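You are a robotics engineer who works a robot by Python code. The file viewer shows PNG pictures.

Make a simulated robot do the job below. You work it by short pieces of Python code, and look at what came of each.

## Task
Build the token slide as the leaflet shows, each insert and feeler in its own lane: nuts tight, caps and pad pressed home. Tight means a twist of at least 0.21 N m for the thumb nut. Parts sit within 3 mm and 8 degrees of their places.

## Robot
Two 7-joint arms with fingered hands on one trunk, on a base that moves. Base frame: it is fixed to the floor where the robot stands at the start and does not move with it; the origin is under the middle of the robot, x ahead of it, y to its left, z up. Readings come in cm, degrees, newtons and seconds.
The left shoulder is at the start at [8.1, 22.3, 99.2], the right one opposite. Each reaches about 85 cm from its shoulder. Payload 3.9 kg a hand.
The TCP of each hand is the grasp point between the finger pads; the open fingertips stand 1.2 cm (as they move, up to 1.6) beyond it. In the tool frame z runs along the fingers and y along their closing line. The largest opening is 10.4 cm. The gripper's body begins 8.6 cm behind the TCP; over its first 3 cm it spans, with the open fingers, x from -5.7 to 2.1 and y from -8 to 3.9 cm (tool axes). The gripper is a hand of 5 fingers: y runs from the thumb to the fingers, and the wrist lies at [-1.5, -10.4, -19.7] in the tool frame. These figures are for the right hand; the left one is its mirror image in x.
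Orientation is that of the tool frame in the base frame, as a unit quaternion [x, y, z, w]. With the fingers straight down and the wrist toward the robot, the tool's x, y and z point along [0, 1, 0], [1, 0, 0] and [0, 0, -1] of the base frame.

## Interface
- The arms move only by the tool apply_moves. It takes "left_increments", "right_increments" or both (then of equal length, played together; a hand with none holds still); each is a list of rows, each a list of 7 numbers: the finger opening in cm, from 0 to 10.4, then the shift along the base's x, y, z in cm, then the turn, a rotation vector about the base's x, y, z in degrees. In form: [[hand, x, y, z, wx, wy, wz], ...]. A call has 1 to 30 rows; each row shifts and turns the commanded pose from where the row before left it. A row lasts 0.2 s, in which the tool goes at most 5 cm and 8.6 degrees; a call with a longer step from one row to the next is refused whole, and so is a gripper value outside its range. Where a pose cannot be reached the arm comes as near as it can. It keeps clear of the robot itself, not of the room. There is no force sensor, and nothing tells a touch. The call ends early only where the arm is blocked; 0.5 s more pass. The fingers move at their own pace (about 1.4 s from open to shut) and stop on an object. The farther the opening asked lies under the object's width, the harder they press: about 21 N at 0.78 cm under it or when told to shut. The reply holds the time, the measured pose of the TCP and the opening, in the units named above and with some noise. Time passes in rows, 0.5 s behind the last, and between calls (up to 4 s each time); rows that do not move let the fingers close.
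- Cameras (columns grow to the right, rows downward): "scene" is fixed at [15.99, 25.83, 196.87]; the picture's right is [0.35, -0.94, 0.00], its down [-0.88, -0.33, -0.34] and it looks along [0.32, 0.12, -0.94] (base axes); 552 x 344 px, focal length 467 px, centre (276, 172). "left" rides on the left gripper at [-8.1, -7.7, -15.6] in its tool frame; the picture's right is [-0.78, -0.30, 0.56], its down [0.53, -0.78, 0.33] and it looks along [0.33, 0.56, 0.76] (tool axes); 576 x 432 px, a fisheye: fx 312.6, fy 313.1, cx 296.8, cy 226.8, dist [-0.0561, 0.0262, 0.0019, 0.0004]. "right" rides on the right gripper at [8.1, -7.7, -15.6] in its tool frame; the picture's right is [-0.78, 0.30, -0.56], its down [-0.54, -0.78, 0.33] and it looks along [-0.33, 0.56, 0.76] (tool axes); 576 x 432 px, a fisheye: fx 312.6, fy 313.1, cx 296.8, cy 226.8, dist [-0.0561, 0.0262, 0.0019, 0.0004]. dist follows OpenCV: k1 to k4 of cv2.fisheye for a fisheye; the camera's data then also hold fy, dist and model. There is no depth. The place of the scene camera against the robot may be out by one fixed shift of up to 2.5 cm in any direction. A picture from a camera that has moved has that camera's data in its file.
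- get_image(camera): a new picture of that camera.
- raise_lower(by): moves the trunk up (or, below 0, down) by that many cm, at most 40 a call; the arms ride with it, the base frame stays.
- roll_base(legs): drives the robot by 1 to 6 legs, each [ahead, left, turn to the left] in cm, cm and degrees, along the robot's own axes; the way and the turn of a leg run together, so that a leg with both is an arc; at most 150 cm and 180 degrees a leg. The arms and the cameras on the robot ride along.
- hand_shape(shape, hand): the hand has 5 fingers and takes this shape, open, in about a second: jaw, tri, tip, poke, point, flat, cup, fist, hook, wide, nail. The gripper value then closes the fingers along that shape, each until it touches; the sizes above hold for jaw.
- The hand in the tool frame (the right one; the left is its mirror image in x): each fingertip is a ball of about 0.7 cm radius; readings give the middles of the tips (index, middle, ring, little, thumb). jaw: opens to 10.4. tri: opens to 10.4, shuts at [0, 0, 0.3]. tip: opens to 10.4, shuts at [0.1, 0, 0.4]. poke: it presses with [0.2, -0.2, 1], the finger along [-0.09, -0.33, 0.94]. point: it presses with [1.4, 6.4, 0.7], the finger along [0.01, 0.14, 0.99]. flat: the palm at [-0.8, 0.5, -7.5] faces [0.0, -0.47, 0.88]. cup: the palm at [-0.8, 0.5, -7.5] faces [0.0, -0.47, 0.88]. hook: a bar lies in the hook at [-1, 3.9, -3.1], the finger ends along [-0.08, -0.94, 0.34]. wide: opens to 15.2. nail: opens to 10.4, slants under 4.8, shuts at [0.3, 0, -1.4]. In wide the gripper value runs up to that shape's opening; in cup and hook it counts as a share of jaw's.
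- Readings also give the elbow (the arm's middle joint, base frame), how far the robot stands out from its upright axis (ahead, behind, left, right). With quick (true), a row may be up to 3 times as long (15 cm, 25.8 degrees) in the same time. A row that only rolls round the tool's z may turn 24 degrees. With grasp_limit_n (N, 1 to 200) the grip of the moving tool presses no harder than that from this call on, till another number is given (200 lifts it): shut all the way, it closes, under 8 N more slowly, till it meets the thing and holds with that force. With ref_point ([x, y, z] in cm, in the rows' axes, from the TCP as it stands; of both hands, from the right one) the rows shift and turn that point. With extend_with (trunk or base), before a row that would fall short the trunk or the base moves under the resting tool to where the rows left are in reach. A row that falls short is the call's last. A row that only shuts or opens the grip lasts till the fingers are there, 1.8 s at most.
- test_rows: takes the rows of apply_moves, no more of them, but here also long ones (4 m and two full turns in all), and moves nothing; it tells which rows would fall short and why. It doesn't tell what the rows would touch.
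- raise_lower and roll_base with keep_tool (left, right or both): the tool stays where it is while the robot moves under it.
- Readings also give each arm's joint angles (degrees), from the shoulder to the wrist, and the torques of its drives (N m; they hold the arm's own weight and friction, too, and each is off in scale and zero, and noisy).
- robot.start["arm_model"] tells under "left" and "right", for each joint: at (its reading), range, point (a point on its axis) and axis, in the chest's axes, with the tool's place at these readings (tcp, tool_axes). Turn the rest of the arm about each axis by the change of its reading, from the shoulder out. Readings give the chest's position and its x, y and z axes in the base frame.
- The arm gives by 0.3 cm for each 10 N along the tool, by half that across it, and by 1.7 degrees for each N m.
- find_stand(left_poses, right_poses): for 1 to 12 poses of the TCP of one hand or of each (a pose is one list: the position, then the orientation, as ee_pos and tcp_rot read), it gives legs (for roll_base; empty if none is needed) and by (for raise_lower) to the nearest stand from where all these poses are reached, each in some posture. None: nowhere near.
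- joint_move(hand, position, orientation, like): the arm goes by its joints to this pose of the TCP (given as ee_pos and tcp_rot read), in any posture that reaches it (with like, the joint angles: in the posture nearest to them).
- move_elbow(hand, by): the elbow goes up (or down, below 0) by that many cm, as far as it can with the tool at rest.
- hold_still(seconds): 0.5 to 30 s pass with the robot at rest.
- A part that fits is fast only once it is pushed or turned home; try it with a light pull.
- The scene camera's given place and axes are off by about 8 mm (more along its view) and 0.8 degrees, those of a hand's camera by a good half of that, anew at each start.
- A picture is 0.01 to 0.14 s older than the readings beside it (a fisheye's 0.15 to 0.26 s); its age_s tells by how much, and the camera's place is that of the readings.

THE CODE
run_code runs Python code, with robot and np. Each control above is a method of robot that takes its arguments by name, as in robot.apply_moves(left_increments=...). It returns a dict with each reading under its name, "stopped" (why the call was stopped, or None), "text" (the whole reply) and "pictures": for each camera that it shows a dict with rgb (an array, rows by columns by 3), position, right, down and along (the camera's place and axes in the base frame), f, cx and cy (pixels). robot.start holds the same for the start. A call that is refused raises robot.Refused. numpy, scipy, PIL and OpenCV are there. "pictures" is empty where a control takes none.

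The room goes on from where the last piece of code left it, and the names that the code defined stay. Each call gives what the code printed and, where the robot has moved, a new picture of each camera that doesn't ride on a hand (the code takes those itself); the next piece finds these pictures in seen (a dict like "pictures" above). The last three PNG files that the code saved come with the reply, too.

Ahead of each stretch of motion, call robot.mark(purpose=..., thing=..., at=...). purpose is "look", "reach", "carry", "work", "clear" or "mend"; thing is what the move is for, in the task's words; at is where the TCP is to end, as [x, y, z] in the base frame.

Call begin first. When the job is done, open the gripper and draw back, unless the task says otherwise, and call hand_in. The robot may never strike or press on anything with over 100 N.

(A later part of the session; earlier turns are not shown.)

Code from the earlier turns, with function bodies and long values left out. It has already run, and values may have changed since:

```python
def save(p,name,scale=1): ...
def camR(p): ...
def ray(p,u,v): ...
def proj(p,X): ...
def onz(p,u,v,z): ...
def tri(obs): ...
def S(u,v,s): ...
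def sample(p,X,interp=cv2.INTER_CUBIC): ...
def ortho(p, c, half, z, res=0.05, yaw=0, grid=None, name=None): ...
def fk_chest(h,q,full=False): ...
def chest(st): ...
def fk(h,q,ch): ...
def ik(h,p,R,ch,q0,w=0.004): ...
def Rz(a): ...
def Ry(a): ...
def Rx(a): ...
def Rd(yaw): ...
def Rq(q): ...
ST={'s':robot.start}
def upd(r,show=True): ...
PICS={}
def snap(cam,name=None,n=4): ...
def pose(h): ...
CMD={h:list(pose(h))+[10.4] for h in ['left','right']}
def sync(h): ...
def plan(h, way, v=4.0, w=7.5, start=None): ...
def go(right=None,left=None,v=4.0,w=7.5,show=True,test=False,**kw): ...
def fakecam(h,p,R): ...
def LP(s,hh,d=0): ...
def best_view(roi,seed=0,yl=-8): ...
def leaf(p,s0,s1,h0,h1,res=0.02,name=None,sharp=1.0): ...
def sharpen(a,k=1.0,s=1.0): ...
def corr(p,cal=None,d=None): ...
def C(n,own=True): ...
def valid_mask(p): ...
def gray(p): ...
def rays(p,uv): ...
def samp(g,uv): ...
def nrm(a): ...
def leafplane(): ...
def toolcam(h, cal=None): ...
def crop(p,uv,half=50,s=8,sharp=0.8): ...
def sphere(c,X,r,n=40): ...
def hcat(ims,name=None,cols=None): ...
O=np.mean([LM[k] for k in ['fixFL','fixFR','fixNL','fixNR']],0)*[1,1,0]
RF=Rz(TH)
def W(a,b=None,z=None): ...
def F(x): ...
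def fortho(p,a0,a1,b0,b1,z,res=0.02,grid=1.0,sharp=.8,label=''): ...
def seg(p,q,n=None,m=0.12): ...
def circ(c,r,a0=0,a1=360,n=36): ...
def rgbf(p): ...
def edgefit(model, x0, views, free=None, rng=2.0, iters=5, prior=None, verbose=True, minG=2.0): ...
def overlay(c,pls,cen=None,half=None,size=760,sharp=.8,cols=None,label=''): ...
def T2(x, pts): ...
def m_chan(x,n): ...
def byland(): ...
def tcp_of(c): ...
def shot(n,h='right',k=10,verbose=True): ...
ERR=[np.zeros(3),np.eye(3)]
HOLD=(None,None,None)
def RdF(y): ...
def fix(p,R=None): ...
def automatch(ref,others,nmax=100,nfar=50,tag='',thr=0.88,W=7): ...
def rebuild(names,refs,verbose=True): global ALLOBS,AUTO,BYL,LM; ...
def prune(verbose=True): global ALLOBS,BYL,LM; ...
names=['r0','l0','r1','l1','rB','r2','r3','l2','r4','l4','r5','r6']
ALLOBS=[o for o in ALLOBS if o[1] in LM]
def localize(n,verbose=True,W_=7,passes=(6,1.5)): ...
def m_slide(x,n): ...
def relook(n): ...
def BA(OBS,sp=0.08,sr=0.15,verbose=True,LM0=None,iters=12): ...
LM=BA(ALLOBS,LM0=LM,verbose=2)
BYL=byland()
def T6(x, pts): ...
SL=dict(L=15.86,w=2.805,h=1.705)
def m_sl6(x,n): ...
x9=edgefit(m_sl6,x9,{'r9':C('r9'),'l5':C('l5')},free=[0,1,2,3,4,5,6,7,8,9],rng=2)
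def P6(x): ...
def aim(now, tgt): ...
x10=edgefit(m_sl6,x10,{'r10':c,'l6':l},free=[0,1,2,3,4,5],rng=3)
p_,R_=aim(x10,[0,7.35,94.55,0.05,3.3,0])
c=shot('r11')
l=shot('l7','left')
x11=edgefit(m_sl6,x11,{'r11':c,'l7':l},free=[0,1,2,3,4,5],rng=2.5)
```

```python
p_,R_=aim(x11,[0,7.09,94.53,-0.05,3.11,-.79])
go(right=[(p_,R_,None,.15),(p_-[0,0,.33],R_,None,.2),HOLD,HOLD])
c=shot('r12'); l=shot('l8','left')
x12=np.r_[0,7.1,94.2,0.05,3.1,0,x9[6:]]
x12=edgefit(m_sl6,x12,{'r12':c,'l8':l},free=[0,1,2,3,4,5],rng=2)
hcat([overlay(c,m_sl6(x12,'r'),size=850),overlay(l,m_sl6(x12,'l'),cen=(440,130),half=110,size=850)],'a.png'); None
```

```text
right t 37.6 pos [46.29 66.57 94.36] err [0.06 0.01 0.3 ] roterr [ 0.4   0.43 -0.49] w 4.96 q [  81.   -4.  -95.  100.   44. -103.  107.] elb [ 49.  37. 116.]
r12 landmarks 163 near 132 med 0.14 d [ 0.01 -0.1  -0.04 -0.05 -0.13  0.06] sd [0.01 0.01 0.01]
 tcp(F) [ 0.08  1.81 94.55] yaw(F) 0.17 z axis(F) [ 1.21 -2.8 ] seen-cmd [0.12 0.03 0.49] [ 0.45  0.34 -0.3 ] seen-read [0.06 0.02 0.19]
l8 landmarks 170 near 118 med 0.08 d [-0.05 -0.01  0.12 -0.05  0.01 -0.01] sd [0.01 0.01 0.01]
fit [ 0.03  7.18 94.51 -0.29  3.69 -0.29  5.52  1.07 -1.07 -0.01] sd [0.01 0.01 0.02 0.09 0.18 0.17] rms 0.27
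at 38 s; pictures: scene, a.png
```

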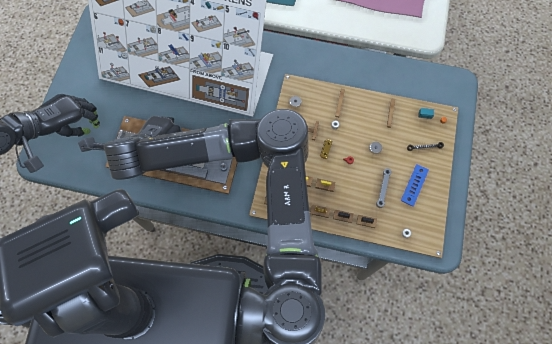

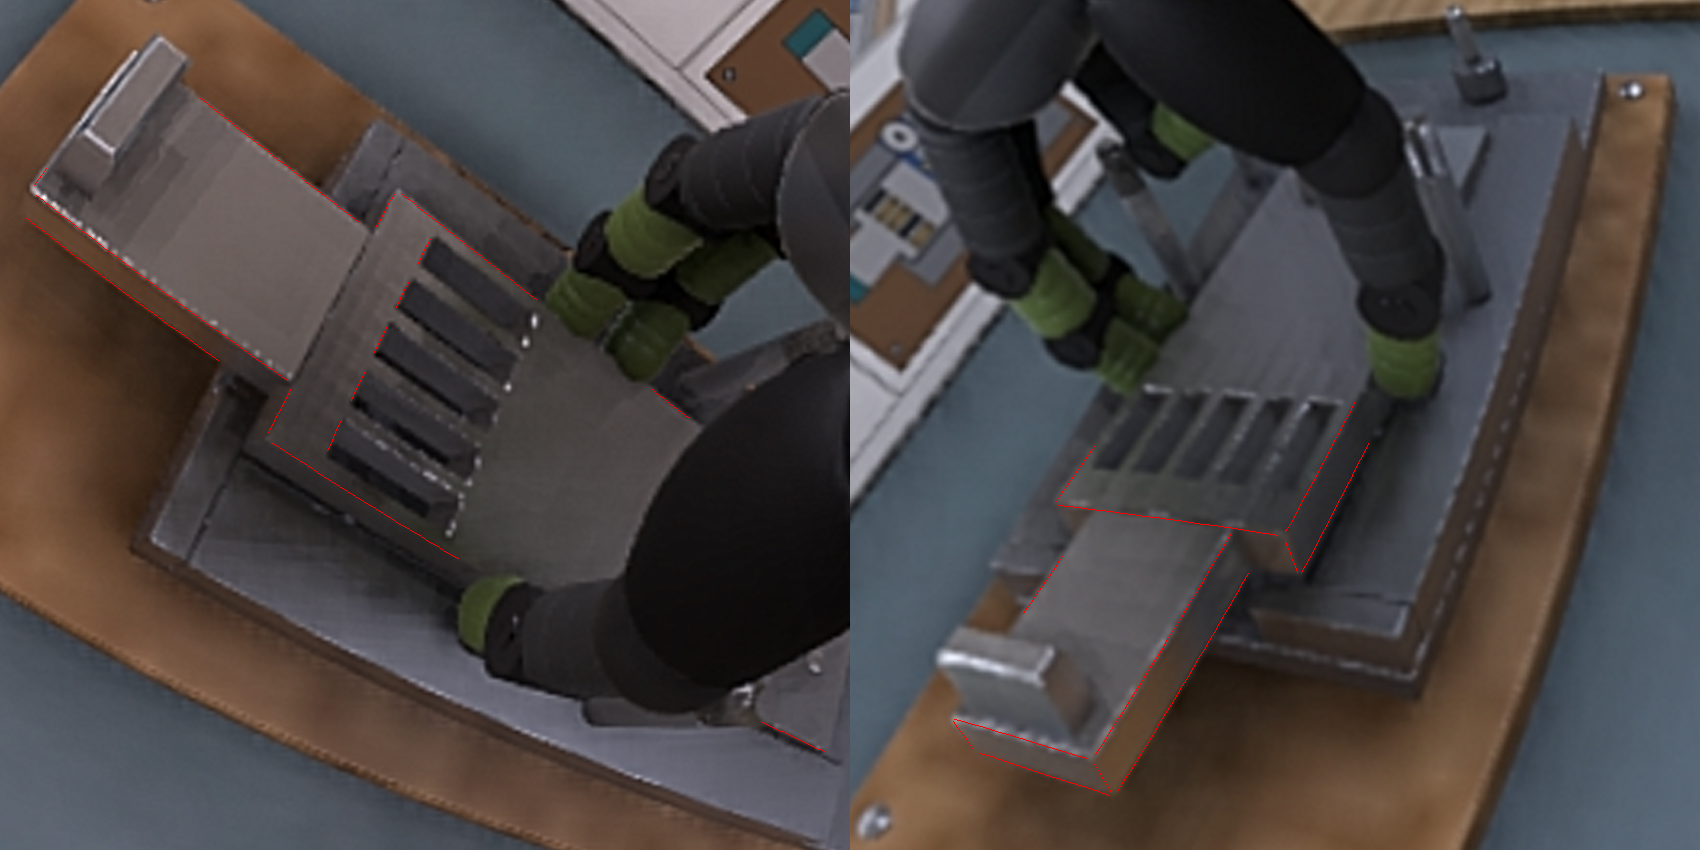

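```python
t,R=tcp_of(C('r12')); tips=np.array(PICS['r12']['st']['right_fingertips'],float); print(tips)
TW=tips@R.T+t; print(F(TW))
l=C('l8')
pl=[sphere(l,x,.7) for x in TW]+[W(circ((a,-1.5,97.55),.35)) for a in (4,-4)]+[W(circ((F(x)[0],F(x)[1],93.17),.15)) for x in TW[[0,1,4]]]
l2=dict(l); l2['rgb']=np.clip(255*(l['rgb']/255.)**.65*1.1,0,255).astype(np.uint8)
overlay(l2,pl,cen=(432,100),half=70,size=1200,sharp=1.5).save('a.png')
```

```text
[[ 0.79  3.07  0.38]
 [-0.89  3.17  0.42]
 [-2.52 -0.43 -6.52]
 [-3.68 -0.63 -6.98]
 [ 0.14 -3.53  0.25]]
[[  3.15   2.59  94.2 ]
 [  3.26   0.91  94.24]
 [ -0.49  -0.39 101.18]
 [ -0.69  -1.52 101.69]
 [ -3.45   1.93  94.22]]
at 38 s; pictures: a.png
```

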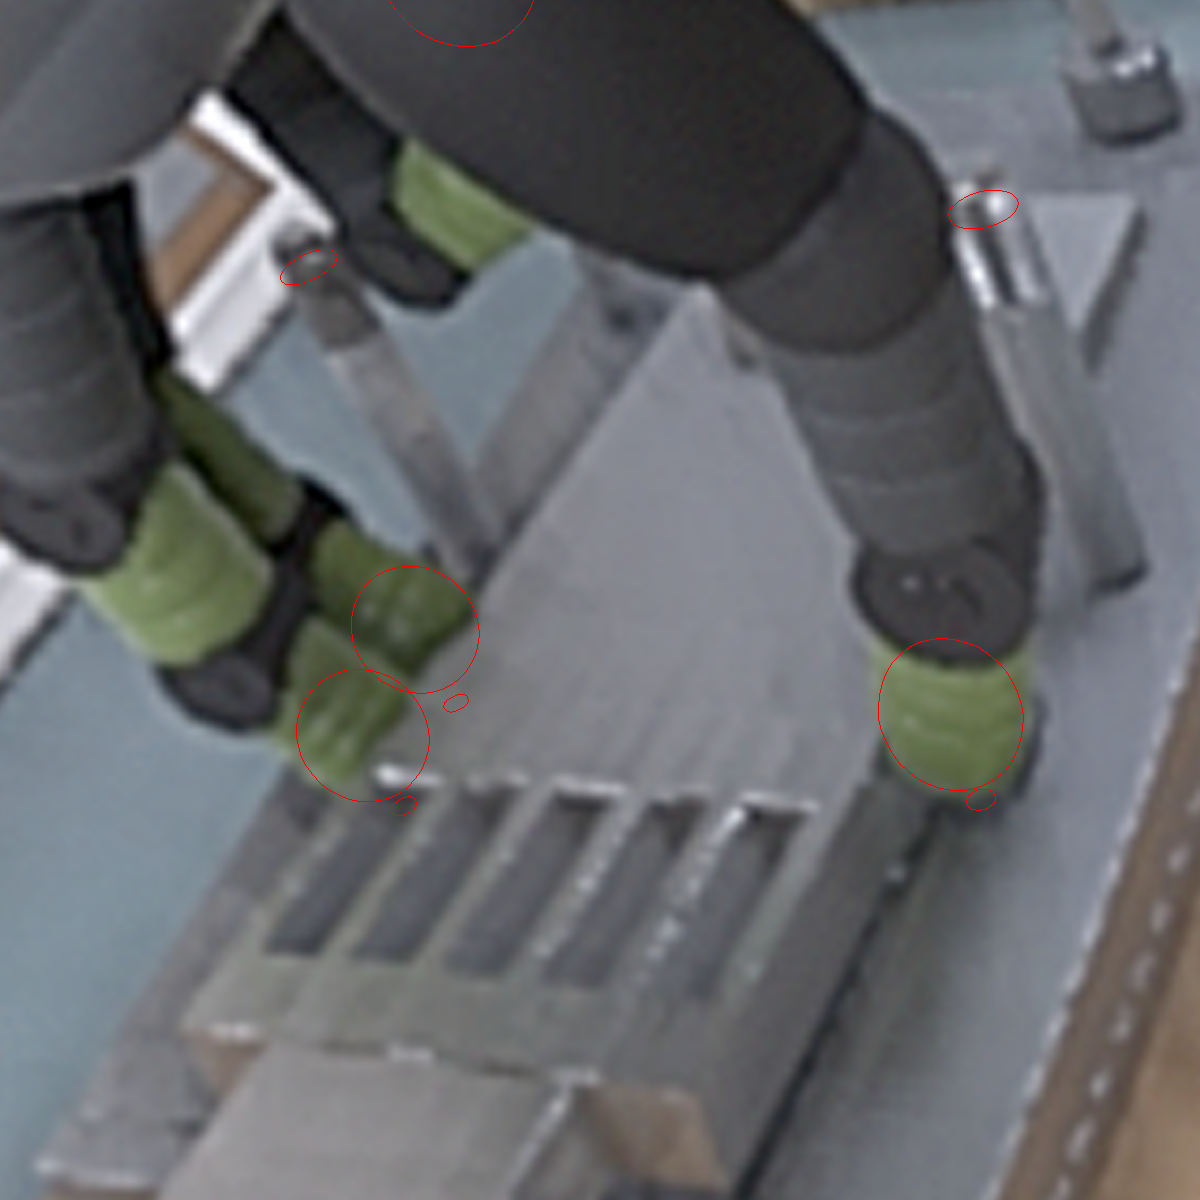

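```python
p_=CMD['right'][0]+[0,0,.33]; p2=p_+RF@[0,-.13,0]
go(right=[(p_,None,None),(p2,None,None),HOLD,HOLD])
c=shot('r13'); l=shot('l9','left')
x13=edgefit(m_sl6,x12,{'r13':c,'l9':l},free=[0,1,2,3,4,5],rng=2)
if 7.0<x13[1]<7.17 and abs(x13[0])<.12:
    robot.mark(purpose='clear',thing='slide',at=list(p2+[0,0,6]))
    go(right=[(None,None,5.3),(None,None,5.7),(None,None,6.2),(p2+[0,0,1.5],None,6.5),(p2+[0,0,6.5],None,6.5,2.5),HOLD,HOLD])
    c=shot('r14'); l=shot('l10','left')
    x14=edgefit(m_sl6,np.r_[0,7.2,93.15,0,0,0,x9[6:]],{'r14':c,'l10':l},free=[0,1,2,3,4,5],rng=2)
    hcat([overlay(c,m_sl6(x14,'r'),size=850),overlay(l,m_sl6(x14,'l'),cen=(440,130),half=110,size=850)],'a.png')
```

```text
right t 38.6 pos [46.43 66.45 94.47] err [0.18 0.02 0.08] roterr [ 0.18  0.03 -0.  ] w 4.96 q [  81.   -4.  -95.  100.   44. -103.  107.] elb [ 49.  37. 116.]
r13 landmarks 161 near 129 med 0.14 d [-0.   -0.15  0.03 -0.06  0.05  0.01] sd [0.01 0.01 0.01]
 tcp(F) [ 0.06  1.63 94.56] yaw(F) 0.60 z axis(F) [ 1.48 -3.14] seen-cmd [ 0.11 -0.03  0.17] [0.14 0.05 0.12] seen-read [-0.07 -0.05  0.09]
l9 landmarks 170 near 120 med 0.09 d [-0.05 -0.04  0.11 -0.03  0.02 -0.01] sd [0.01 0.01 0.01]
fit [-0.01  7.03 94.63 -0.23  4.19 -0.76  5.52  1.07 -1.07 -0.01] sd [0.01 0.01 0.02 0.09 0.17 0.15] rms 0.25
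right t 41.0 pos [ 46.32  66.36 100.89] err [ 0.07 -0.07 -0.  ] roterr [-0.06  0.09 -0.01] w 6.45 q [  90.   -4.  -91.  102.   53. -105.  107.] elb [ 49.  37. 121.]
r14 landmarks 254 near 149 med 0.16 d [-0.06 -0.26  0.03  0.02 -0.16  0.06] sd [0.01 0.01 0.01]
 tcp(F) [  0.05   1.65 100.96] yaw(F) 0.56 z axis(F) [ 1.61 -3.16] seen-cmd [ 0.1  -0.01  0.07] [ 0.14 -0.09  0.08] seen-read [0.03 0.06 0.07]
l10 landmarks 184 near 124 med 0.10 d [-0.05 -0.01  0.2  -0.01 -0.02 -0.02] sd [0.01 0.01 0.01]
fit [-0.04  7.22 93.19 -1.01 -2.    0.65  5.52  1.07 -1.07 -0.01] sd [0.01 0.01 0.02 0.1  0.25 0.19] rms 0.35
at 41 s; pictures: scene, a.png
```

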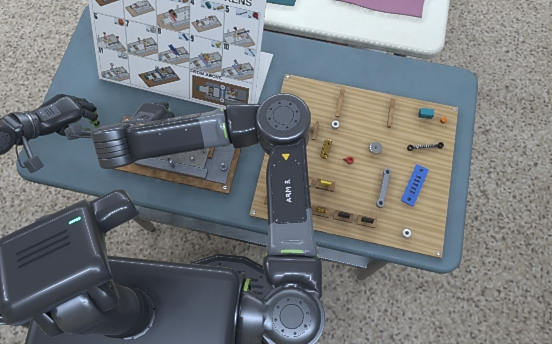

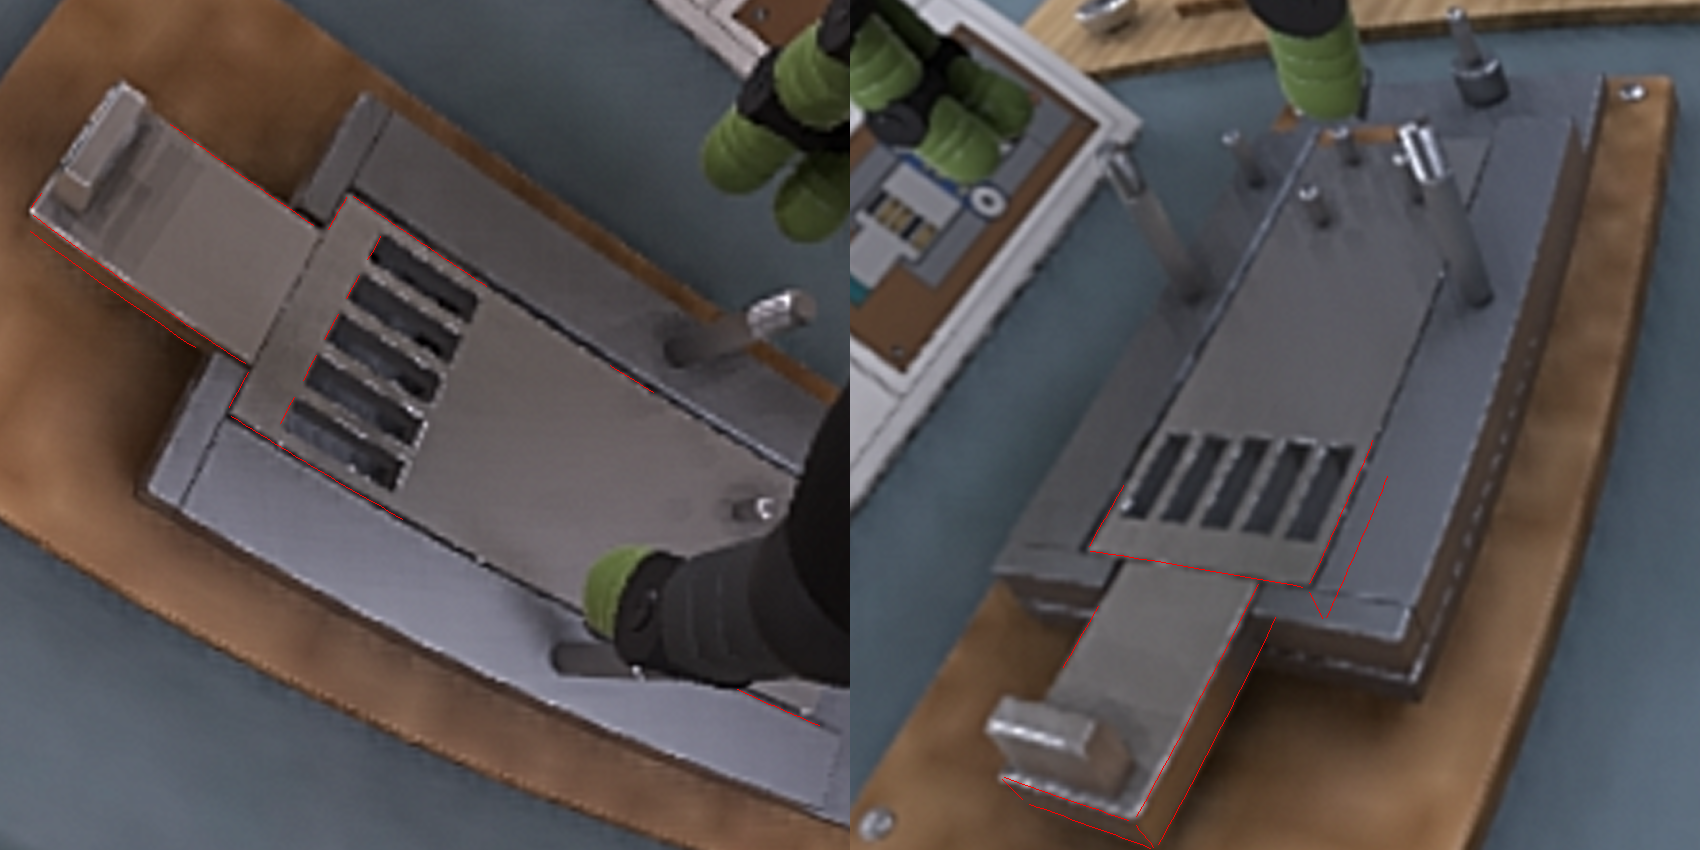

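```python
def bright(c,g=.7):
    c=dict(c); c['rgb']=np.clip(255*(c['rgb']/255.)**g,0,255).astype(np.uint8); return c
hcat([fortho(bright(C(n)),-3.2,3.2,2.5,8,93.15,0.0075,grid=.5,label=n) for n in ['r14','l10']],'a.png')
hcat([fortho(bright(C(n)),-7.5,-1.5,-42,-26,92.3,0.01,grid=1,label=n) for n in ['r4','r0','l0']],'b.png',1); None
```

```text
at 41 s; pictures: a.png, b.png
```

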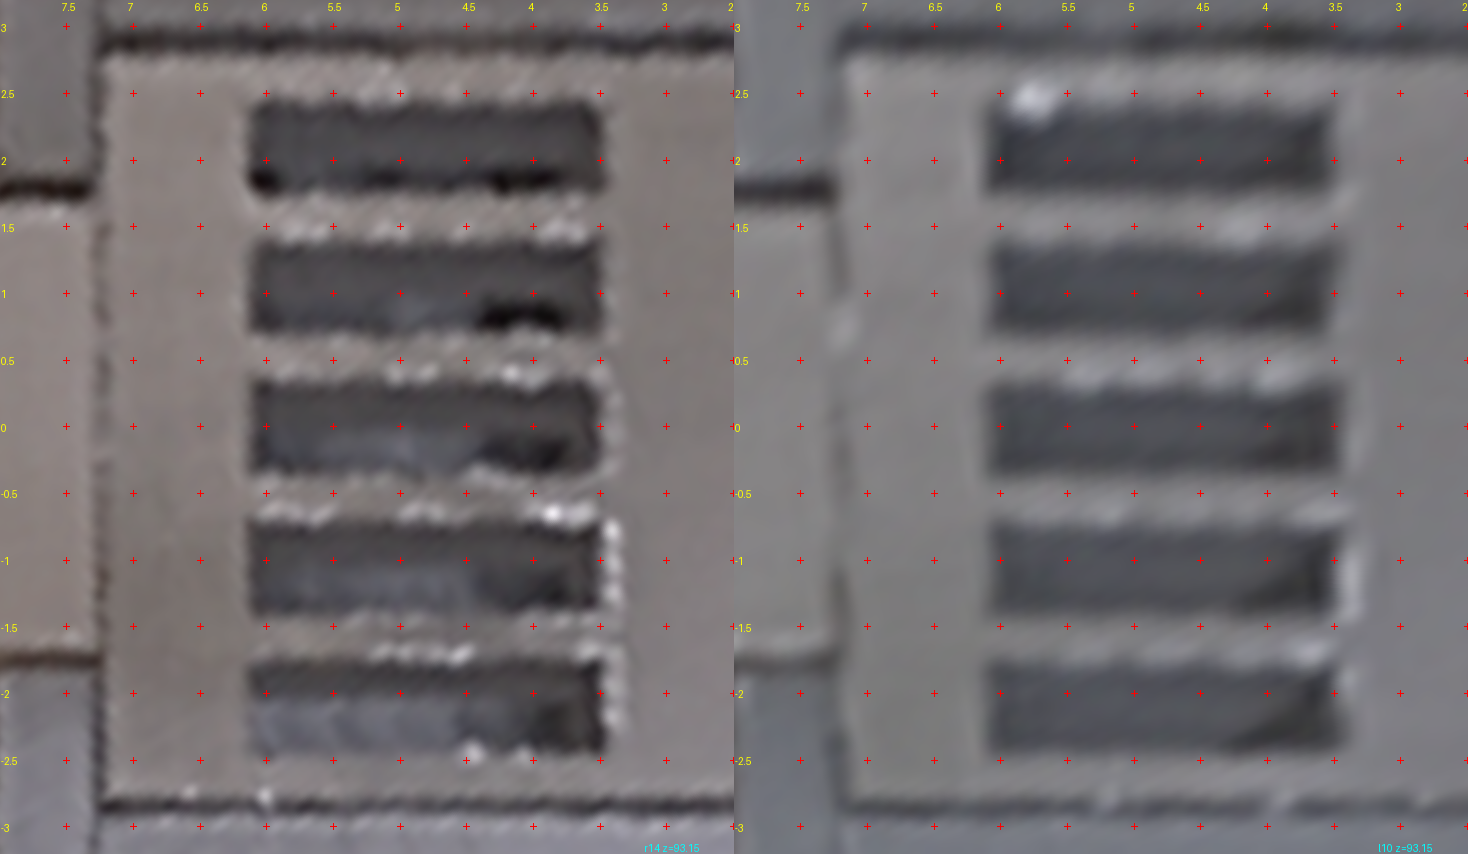

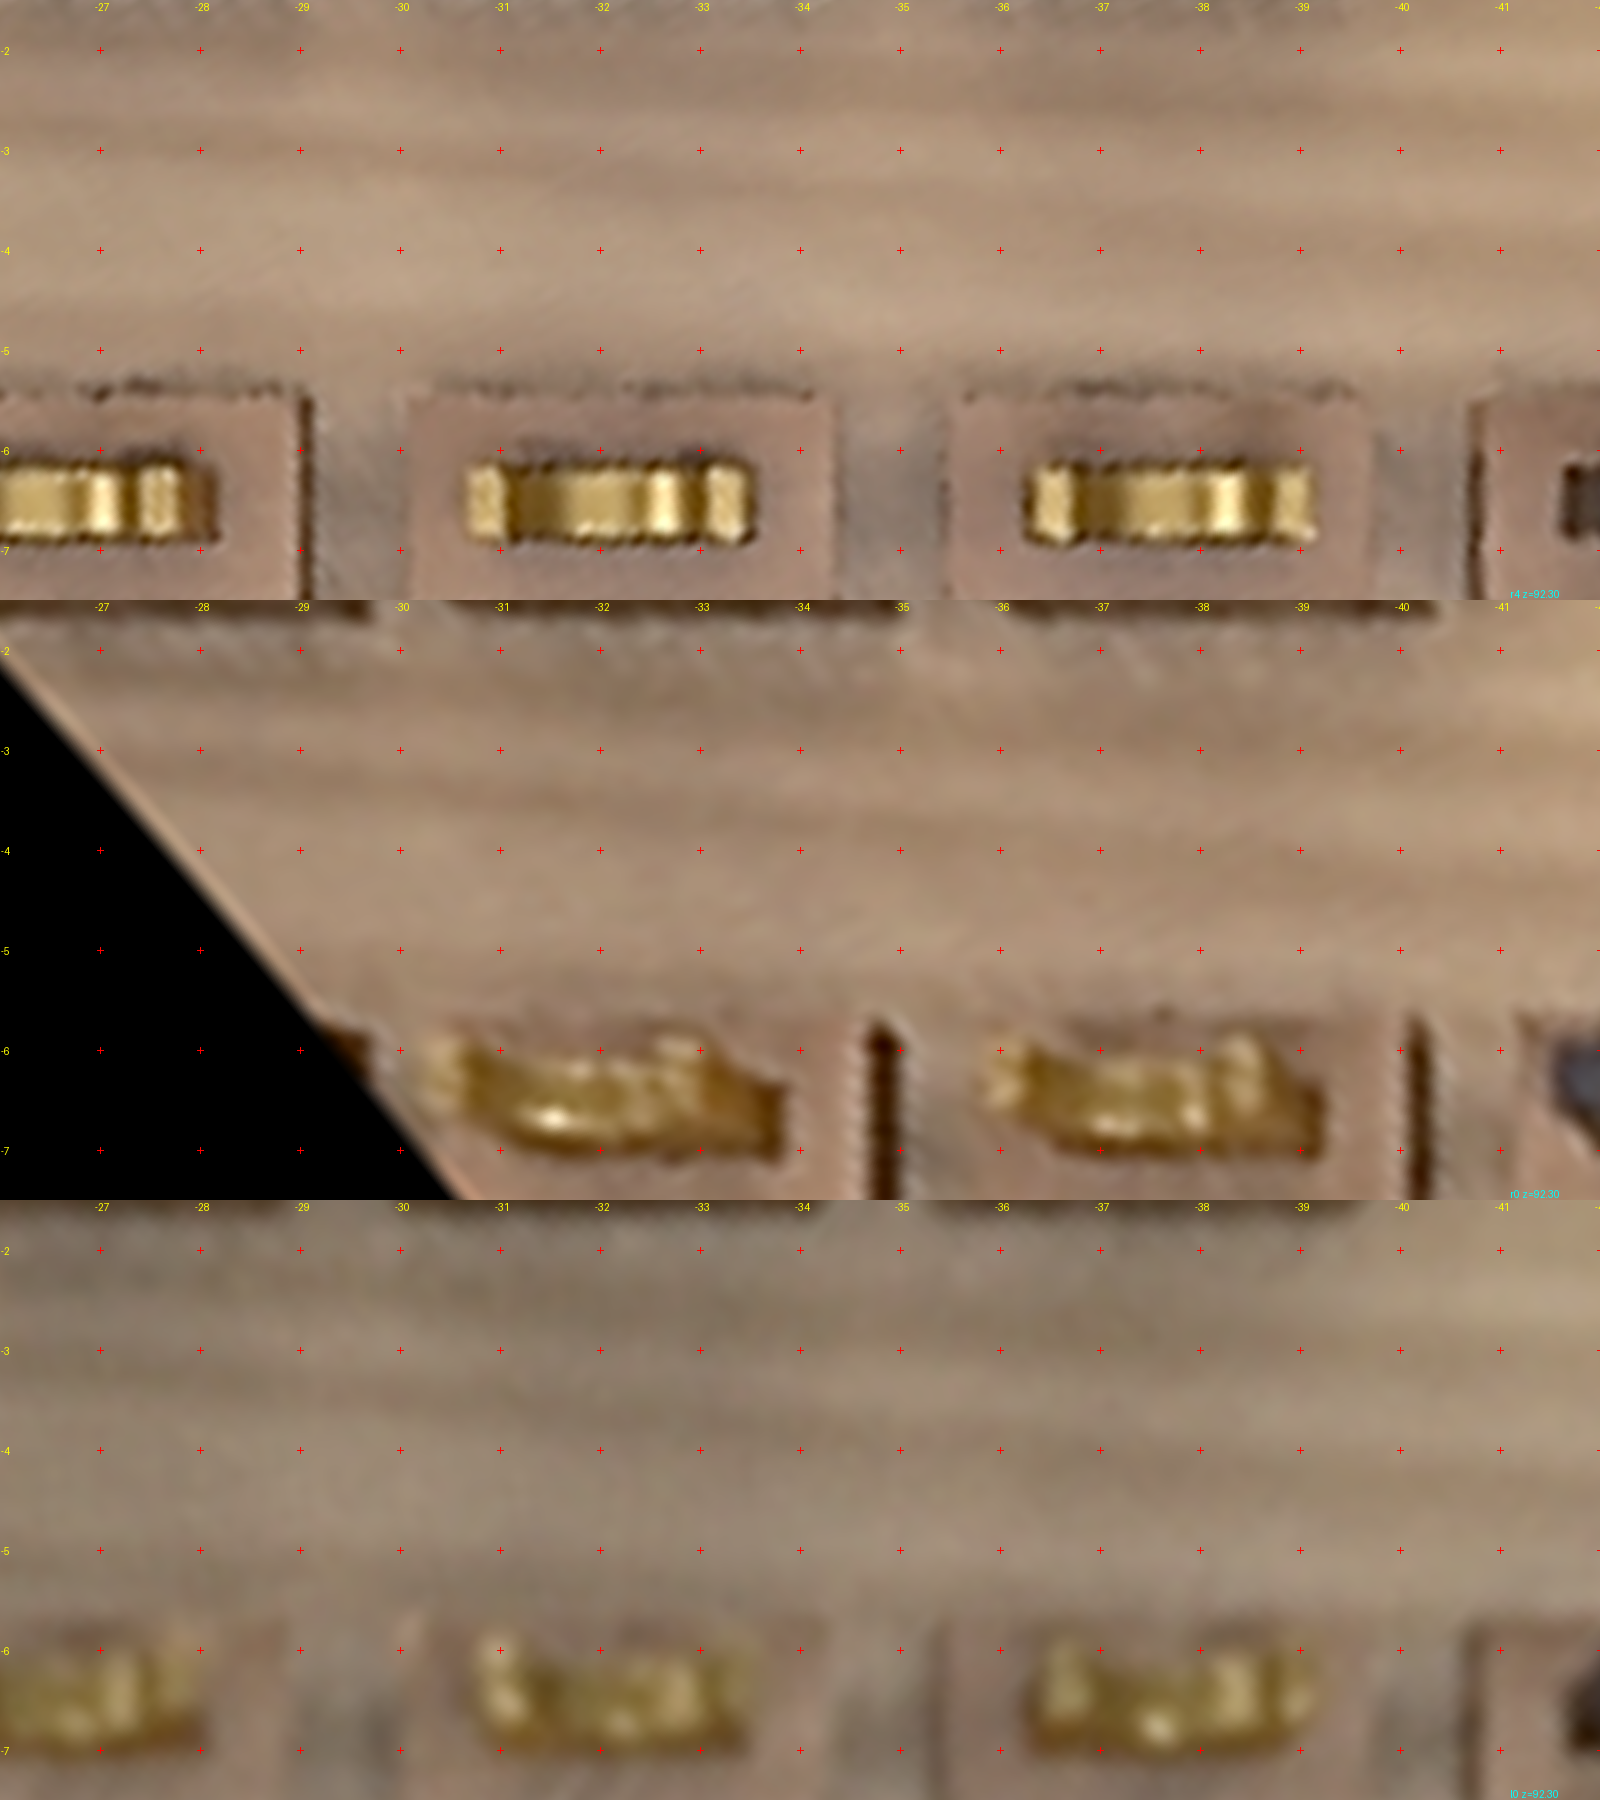

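```python
robot.mark(purpose='reach',thing='black insert',at=list(W(-6.5,-43,93.4)))
r=upd(robot.hand_shape(shape='tip',hand='right'),False); print(r['right_fingertips'],r['right_grip_width']); CMD['right'][2]=10.4
way=[(W(-3,-20,102.5),RdF(45),3.8),(W(-6.5,-43,97.5),RdF(90),3.8),HOLD,HOLD,HOLD]
go(right=way,test=True)
go(right=way,v=4,w=7.5); print(ST['s']['right_fingertips'])
c=shot('r15'); save(dict(rgb=sharpen(c['rgb'],.6)),'right.png',2.5)
```

```text
[[0.07, 5.72, 0.14], [-0.88, -0.44, -4.2], [-2.58, -0.77, -5.43], [-3.75, -0.84, -6.18], [-0.04, -5.96, 0.2]] 9.8
15 rows: every row is in reach
right fingertips at the last pose, as now bent (base frame): [[45.3, 26.8, 97.2], [47.0, 21.0, 101.9], [48.6, 20.9, 103.0], [49.9, 20.9, 103.7], [46.9, 15.3, 97.4]]
right t 46.0 pos [46.15 21.3  97.62] err [0.2  0.01 0.12] roterr [ 0.34  0.14 -0.39] w 3.35 q [ 85.  97. -93. 124. 120. -63. -66.] elb [ 26.  -7. 122.]
[[-0.06, 2.61, 0.36], [-0.88, -0.36, -4.65], [-2.58, -0.77, -5.43], [-3.67, -0.76, -6.19], [-0.02, -2.53, 0.34]]
r15 landmarks 165 near 20 med 0.13 d [-0.01 -0.07  0.06  0.31  0.32  0.08] sd [0.02 0.02 0.02]
 tcp(F) [ -6.37 -43.08  97.72] yaw(F) 89.75 z axis(F) [-0.26  0.78] seen-cmd [ 0.14 -0.06  0.22] [ 0.74  0.36 -0.25] seen-read [-0.06 -0.06  0.1 ]
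at 46 s; pictures: scene, right.png
```

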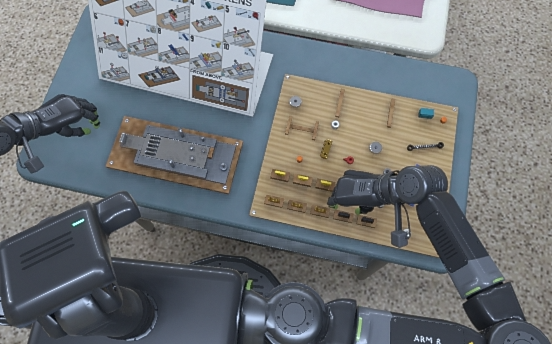

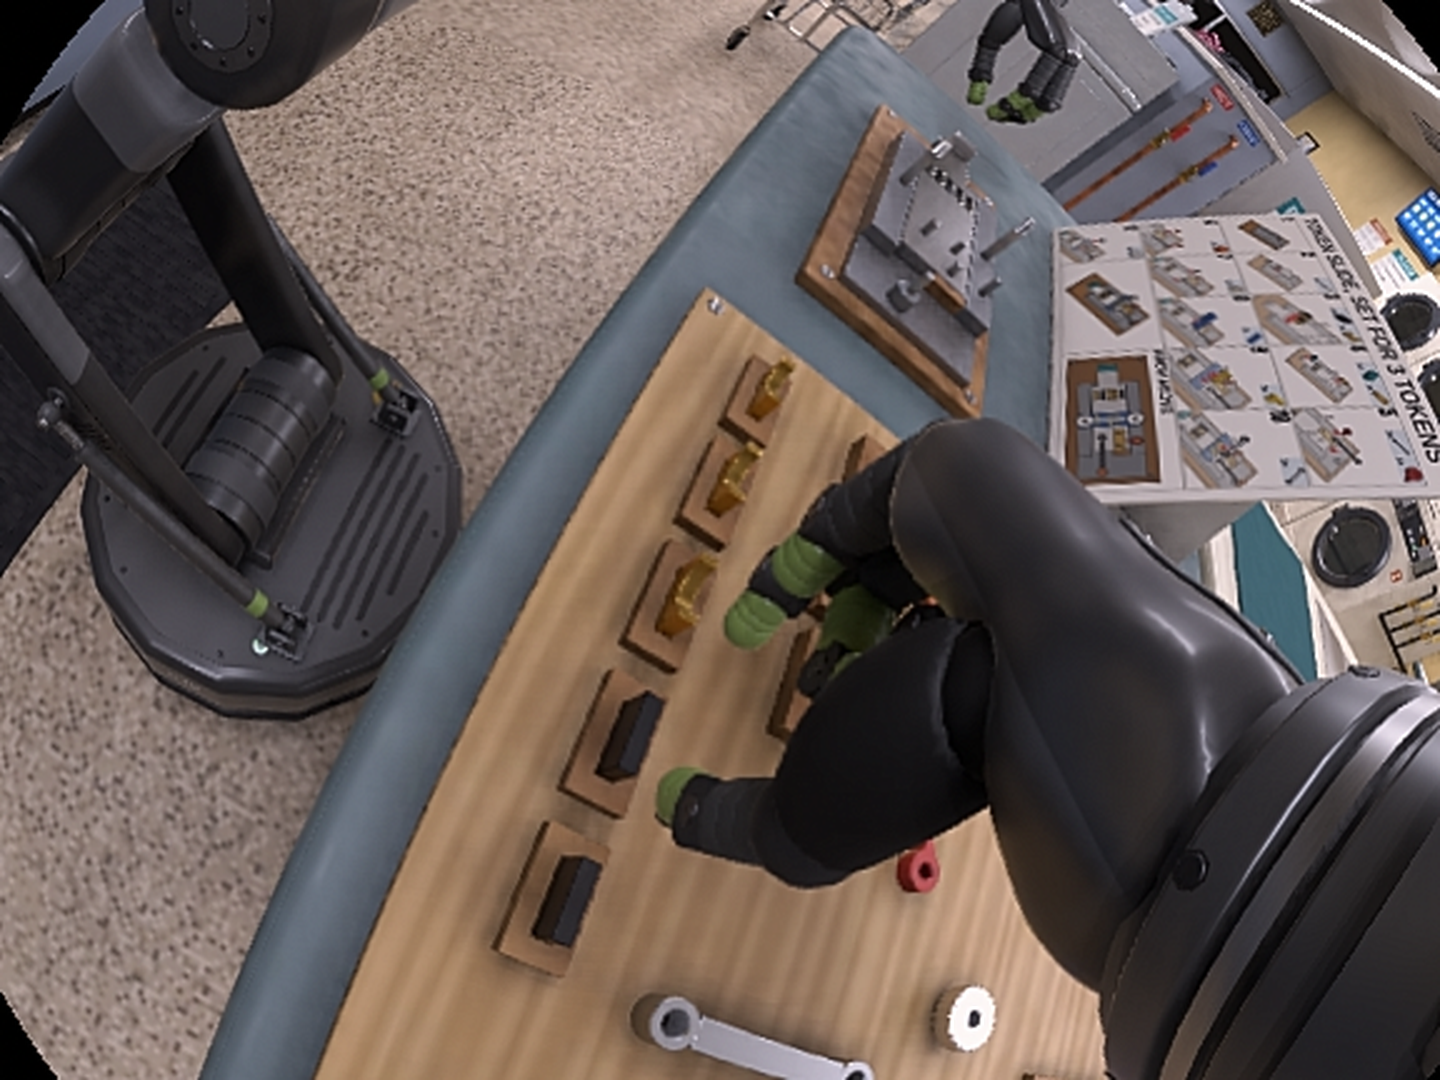

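```python
def addpics(new,refs,base,verbose=True):
    global ALLOBS,LM,BYL
    have={(o[0],o[1]) for o in ALLOBS}
    for n in new: ALLOBS+=[o for o in PICS[n]['obs'] if (o[0],o[1]) not in have and o[1] in LM]
    for ref in refs: ALLOBS+=automatch(ref,[n for n in base+new if n!=ref],tag='x')
    LM=BA(ALLOBS,LM0=LM,verbose=False); cs={n:C(n) for n in {o[0] for o in ALLOBS}}
    ALLOBS=[o for o in ALLOBS if o[1] in LM and ('_' not in o[1] or np.linalg.norm(proj(cs[o[0]],LM[o[1]])-o[2:4])<0.6)]
    LM=BA(ALLOBS,LM0=LM,verbose=verbose); ALLOBS=[o for o in ALLOBS if o[1] in LM]; BYL=byland()
old={k:LM[k].copy() for k in ['fixFL','fixFR','fixNL','fixNR']}
addpics(['r7','r8','r9','r10','r14','r15','l5','l10'],['r15','r14'],names,2)
names+=['r7','r8','r9','r10','r14','r15','l5','l10']
sh=np.mean([F(LM[k])-F(old[k]) for k in old],0); print('shift',sh)
relook('r15')
def box(x,Lh,Wh,z0,z1):  # x: a,b,z,yaw ; long axis along b
    return {(i,j,k):np.array([i*Wh,j*Lh,z1 if k else z0]) for i in (-1,1) for j in (-1,1) for k in (0,1)}
def box_edges(cam,pose_,hw,hl,z0,z1,skip=(),bottom=True,dens=0.12):
    # visible edges of a box (half width along a, half length along b) ; pose_: 6-vector in the plate frame
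    p0,R=P6(pose_); cl=R.T@(cam['position']-p0); sa=1 if cl[0]>0 else -1; sb=1 if cl[1]>0 else -1; va=abs(cl[0])>hw+.8; vb=abs(cl[1])>hl+.8
    n=lambda L:max(3,int(L/dens)); E={}
    for s in (-1,1):
        E['topL%+d'%s]=seg((s*hw,-hl,z1),(s*hw,hl,z1),n(2*hl),.1); E['topE%+d'%s]=seg((-hw,s*hl,z1),(hw,s*hl,z1),n(2*hw),.1)
    if bottom and va: E['botL']=seg((sa*hw,-hl,z0),(sa*hw,hl,z0),n(2*hl),.1)
    if bottom and vb: E['botE']=seg((-hw,sb*hl,z0),(hw,sb*hl,z0),n(2*hw),.1)
    for i,j in [(sa,sb),(sa,-sb),(-sa,sb)]:
        if (i==sa and va) or (j==sb and vb): E['v%+d%+d'%(i,j)]=seg((i*hw,j*hl,z0),(i*hw,j*hl,z1),n(z1-z0),.1)
    return [T6(pose_,e) for k,e in E.items() if k not in skip]
VW={n:C(n) for n in ['r15','r4','r0','l0']}
def m_blk(x,n): return box_edges(VW[n],[x[0],x[1],x[2],x[3],0,0],x[4]/2,x[5]/2,-x[6],0)
xb=[]
for b in (-43.0,-48.5):
    xb.append(edgefit(m_blk,[-6.5,b,92.9,0,.62,2.55,1.0],VW,rng=2.5))
hcat([overlay(bright(VW[n]),m_blk(x,n),size=440,half=26 if n=='r15' else 20) for x in xb for n in VW],'a.png',4); None
```

```text
cost 2137.5 obs 7009 iters 5 tip rms px 0.95
left [-0.04 -0.05  0.5  -0.25 -0.04  0.08] [0.08 0.06 0.08 0.08 0.08 0.07]
right [ 0.17  0.18 -0.44  0.24  0.13  0.15] [0.04 0.04 0.08 0.06 0.06 0.06]
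l0 518 med 0.10 [-0.09 -0.07 -0.03  0.07  0.01  0.07]
l1 420 med 0.08 [ 0.07 -0.04  0.   -0.1  -0.   -0.06]
l10 241 med 0.09 [-0.04  0.02  0.12  0.05 -0.07 -0.02]
l2 269 med 0.08 [ 0.03  0.15  0.01 -0.01  0.01 -0.07]
l3 6 med 0.21 [ 0.03  0.01  0.04 -0.16 -0.06  0.66]
l4 285 med 0.06 [ 0.03 -0.   -0.14 -0.05  0.07  0.07]
l5 207 med 0.07 [-0.03 -0.02  0.02  0.03 -0.03 -0.02]
r0 369 med 0.07 [-0.05  0.05  0.01 -0.09 -0.09  0.04]
r1 680 med 0.08 [-0.06 -0.14  0.06 -0.04  0.    0.11]
r10 256 med 0.09 [ 0.11 -0.18  0.08 -0.    0.08  0.05]
r14 388 med 0.07 [-0.03 -0.15 -0.01  0.   -0.12  0.03]
r15 223 med 0.07 [-0.07 -0.03  0.03  0.06  0.09 -0.  ]
r2 529 med 0.08 [-0.08  0.12  0.14  0.   -0.03  0.04]
r3 527 med 0.06 [ 0.07  0.08 -0.1  -0.04 -0.    0.03]
r4 474 med 0.09 [-0.02  0.53  0.01  0.    0.04 -0.07]
r5 355 med 0.09 [ 0.01  0.01  0.05  0.05 -0.    0.05]
r6 196 med 0.06 [ 0.25  0.21  0.05 -0.09  0.31 -0.53]
r7 209 med 0.15 [-0.03  0.05  0.12  0.09 -0.01 -0.04]
r8 284 med 0.12 [-0.06 -0.1  -0.3   0.04 -0.25  0.13]
r9 330 med 0.08 [-0.04  0.11  0.04 -0.01  0.01  0.07]
rB 223 med 0.09 [-0.14 -0.04 -0.2  -0.04  0.01  0.03]
s2 20 med 0.29 [-0. -0.  0.  0.  0.  0.]
shift [ 0.12  0.06 -0.14]
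 tcp(F) [ -6.36 -43.11  97.68] yaw(F) 89.67 z axis(F) [-0.06  0.5 ] seen-cmd [ 0.15 -0.09  0.18] [ 0.49  0.13 -0.33]
Traceback (most recent call last):
  File "code47", line 32, in <module>
    xb.append(edgefit(m_blk,[-6.5,b,92.9,0,.62,2.55,1.0],VW,rng=2.5))
              ~~~~~~~^^^^^^^^^^^^^^^^^^^^^^^^^^^^^^^^^^^^^^^^^^^^^^^
  File "code29", line 28, in edgefit
    r=least_squares(f,x[free],loss='soft_l1',f_scale=0.3,x_scale=0.1); x[free]=r.x
  File "code29", line 25, in f
    r=[((proj(views[n],M[n][k])-e)*nr).sum(1)*w for n,k,e,nr,w in data]
         ~~~~~~~~~~~~~~~~~~~~~~^~
ValueError: operands could not be broadcast together with shapes (7,2) (5,2)
at 46 s; pictures: none, as the robot has not moved
```

```python
O=O+RF@[sh[0],sh[1],0]
def box_edges(cam,pose_,hw,hl,z0,z1,ref,skip=(),bottom=True,ns=(18,5,8)):
    cl=Rz(ref[3]).T@(F(cam['position'])-np.array(ref[:3])); sa=1 if cl[0]>0 else -1; sb=1 if cl[1]>0 else -1; va=abs(cl[0])>2.0; vb=abs(cl[1])>3.0
    E={}
    for s in (-1,1):
        E['topL%+d'%s]=seg((s*hw,-hl,z1),(s*hw,hl,z1),ns[0],.1); E['topE%+d'%s]=seg((-hw,s*hl,z1),(hw,s*hl,z1),ns[1],.1)
    if bottom and va: E['botL']=seg((sa*hw,-hl,z0),(sa*hw,hl,z0),ns[0],.1)
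    if bottom and vb: E['botE']=seg((-hw,sb*hl,z0),(hw,sb*hl,z0),ns[1],.1)
    for i,j in [(sa,sb),(sa,-sb),(-sa,sb)]:
        if (i==sa and va) or (j==sb and vb): E['v%+d%+d'%(i,j)]=seg((i*hw,j*hl,z0),(i*hw,j*hl,z1),ns[2],.1)
    return [T6(pose_,e) for k,e in E.items() if k not in skip]
def m_blk(x,n): return box_edges(VW[n],[x[0],x[1],x[2],x[3],0,0],x[4]/2,x[5]/2,-x[6],0,REF)
xb=[];ims=[]
for b in (-43.0,-48.5):
    REF=[-6.5,b,92.7,0]
    xb.append(edgefit(m_blk,REF+[.62,2.55,1.0],VW,rng=2.5,prior=[.3,.3,.3,3,.05,.1,.2]))
    ims+=[overlay(bright(VW[n]),m_blk(xb[-1],n),size=440,half=30 if n=='r15' else 22) for n in VW]
hcat(ims,'a.png',4)
def m_slots(x,n):
    a0,b0,z,yaw,pit,wd,L=x; E=[]
    for k in range(-2,3):
        a=k*pit; E+=[seg((a+s*wd/2,-L/2,0),(a+s*wd/2,L/2,0),14,.15) for s in (-1,1)]+[seg((a-wd/2,s*L/2,0),(a+wd/2,s*L/2,0),5,.1) for s in (-1,1)]
    return [T2([a0,b0,z,yaw],e) for e in E]
xsl=edgefit(m_slots,[0,4.8,93.03,0,1.045,.68,2.62],{n:C(n) for n in ['r14','l10']},rng=1.5)
```

```text
fit [ -6.54 -43.2   93.24  -0.03   0.69   2.59   1.82] sd [0.01 0.01 0.02 0.34 0.01 0.02 0.04] rms 0.36
fit [ -6.55 -48.71  93.23   0.39   0.68   2.66   1.8 ] sd [0.01 0.01 0.03 0.34 0.01 0.02 0.04] rms 0.33
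fit [-0.01  4.8  92.96 -0.02  1.05  0.7   2.66] sd [0.01 0.01 0.01 0.17 0.   0.01 0.01] rms 0.21
at 46 s; pictures: a.png
```

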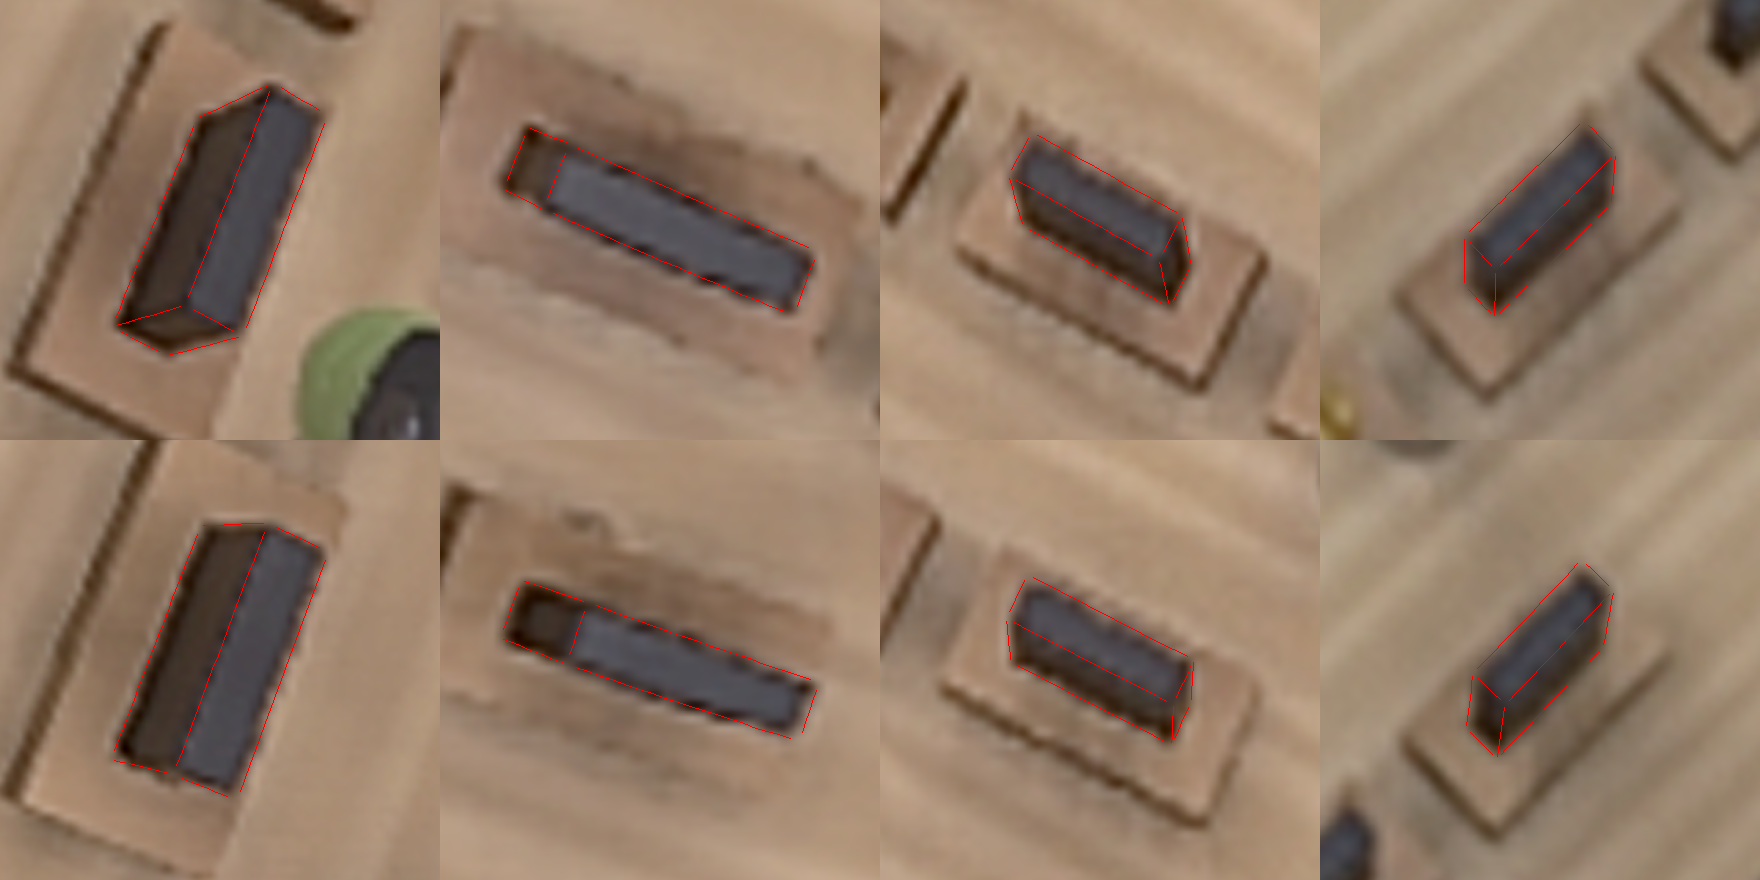

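```python
def tgt(a,b,z,yaw): return fix(W(a,b,z),RdF(yaw))
p_,R_=tgt(-6.54,-43.2,93.25,90)
go(right=[(p_+[0,0,1.2],R_,3.6,3.2),(p_,R_,3.6,1.2),HOLD,HOLD])
c=shot('r16'); VW2={'r16':c}; REF=list(xb[0][:4]); VW['r16']=c
t,R=tcp_of(c); tips=np.array(ST['s']['right_fingertips'],float); print(F(tips[[0,4]]@R.T+t))
overlay(bright(c),m_blk(xb[0],'r16')+[sphere(c,x,.68) for x in tips[[0,4]]@R.T+t],cen=t,half=55,size=800).save('a.png')
```

```text
right t 47.1 pos [46.07 21.19 93.12] err [ 0.18 -0.07  0.05] roterr [ 0.04 -0.01 -0.02] w 3.4 q [ 80.  95. -97. 122. 116. -56. -70.] elb [ 26.  -7. 122.]
r16 landmarks 222 near 27 med 0.10 d [ 0.04  0.06  0.02  0.02  0.11 -0.11] sd [0.01 0.01 0.01]
 tcp(F) [ -6.55 -43.22  93.17] yaw(F) 90.11 z axis(F) [ 0.03 -0.43] seen-cmd [ 0.15 -0.11  0.1 ] [ 0.07  0.04 -0.21] seen-read [-0.03 -0.05  0.05]
[[ -6.56 -40.76  92.78]
 [ -6.52 -45.75  92.85]]
at 47 s; pictures: scene, a.png
```

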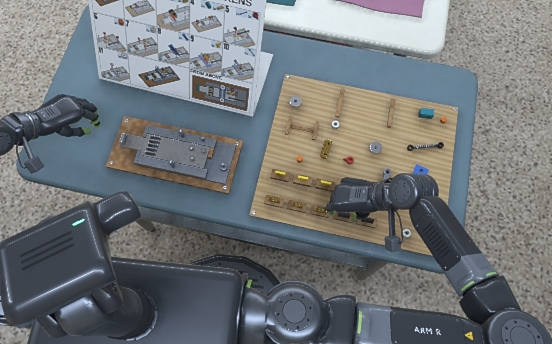

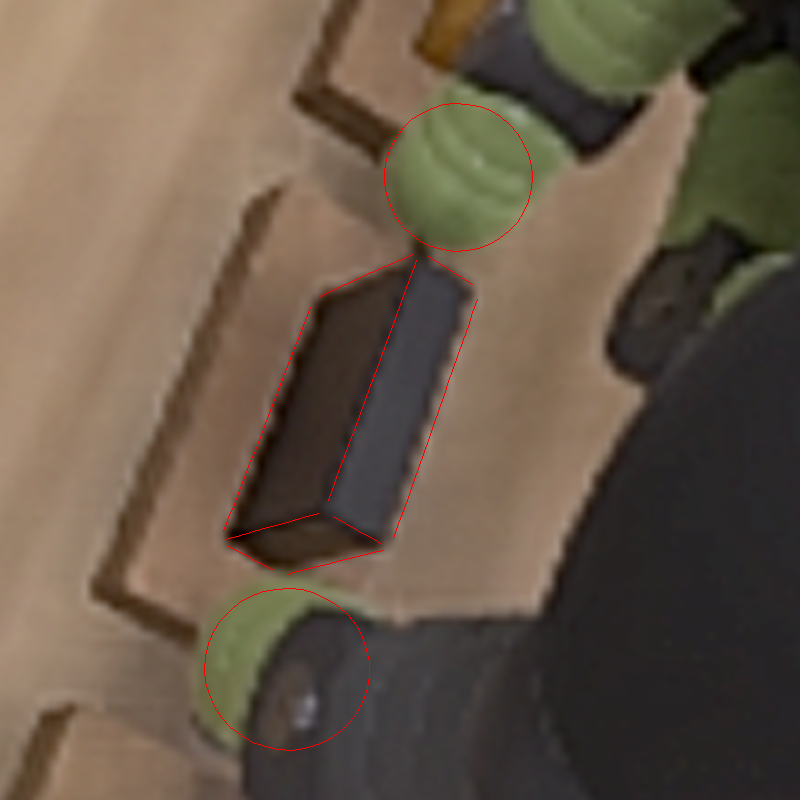

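```python
go(right=[(None,None,1.2),HOLD],grasp_limit_n=10); print(ST['s']['right_fingertips'])
c=shot('r17')
robot.mark(purpose='carry',thing='black insert',at=list(W(2.09,4.8,94.2)))
p_=CMD['right'][0]
go(right=[(p_+[0,0,1.6],None,None,.8),(p_+[0,0,4.5],None,None,3),HOLD,HOLD]); print(ST['s']['right_fingertips'])
c=shot('r18')
hcat([crop(bright(PICS[n]),(290,285),45,9)[0] for n in ['r17','r18']],'a.png'); None
```

```text
right t 48.7 pos [46.05 21.2  93.15] err [ 0.16 -0.06  0.08] roterr [ 0.05 -0.13 -0.02] w 2.1 q [ 80.  95. -97. 122. 116. -56. -70.] elb [ 27.  -7. 121.]
[[-0.01, 1.68, 0.43], [-0.92, -0.33, -5.54], [-2.51, -0.69, -6.3], [-3.6, -0.82, -6.89], [-0.04, -1.87, 0.26]]
r17 landmarks 219 near 28 med 0.09 d [ 0.04  0.04 -0.03  0.03  0.04 -0.09] sd [0.01 0.01 0.01]
 tcp(F) [ -6.54 -43.22  93.16] yaw(F) 90.12 z axis(F) [ 0.14 -0.43] seen-cmd [ 0.15 -0.11  0.09] [ 0.08 -0.06 -0.2 ] seen-read [-0.01 -0.06  0.01]
right t 49.8 pos [46.   21.1  97.67] err [ 0.11 -0.16  0.1 ] roterr [-0.17 -0.26 -0.26] w 2.1 q [ 84.  97. -92. 124. 119. -64. -66.] elb [ 25.  -7. 121.]
[[-0.01, 1.68, 0.43], [-0.91, -0.25, -5.88], [-2.52, -0.52, -6.67], [-3.7, -0.52, -6.95], [-0.04, -1.87, 0.26]]
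r18 landmarks 247 near 31 med 0.09 d [ 0.13  0.02 -0.49  0.05 -0.02 -0.07] sd [0.01 0.01 0.01]
 tcp(F) [ -6.54 -43.38  97.29] yaw(F) 90.10 z axis(F) [ 0.3  -0.49] seen-cmd [ 0.18 -0.27 -0.29] [ 0.05 -0.24 -0.22] seen-read [ 0.07 -0.11 -0.38]
at 50 s; pictures: scene, a.png
```

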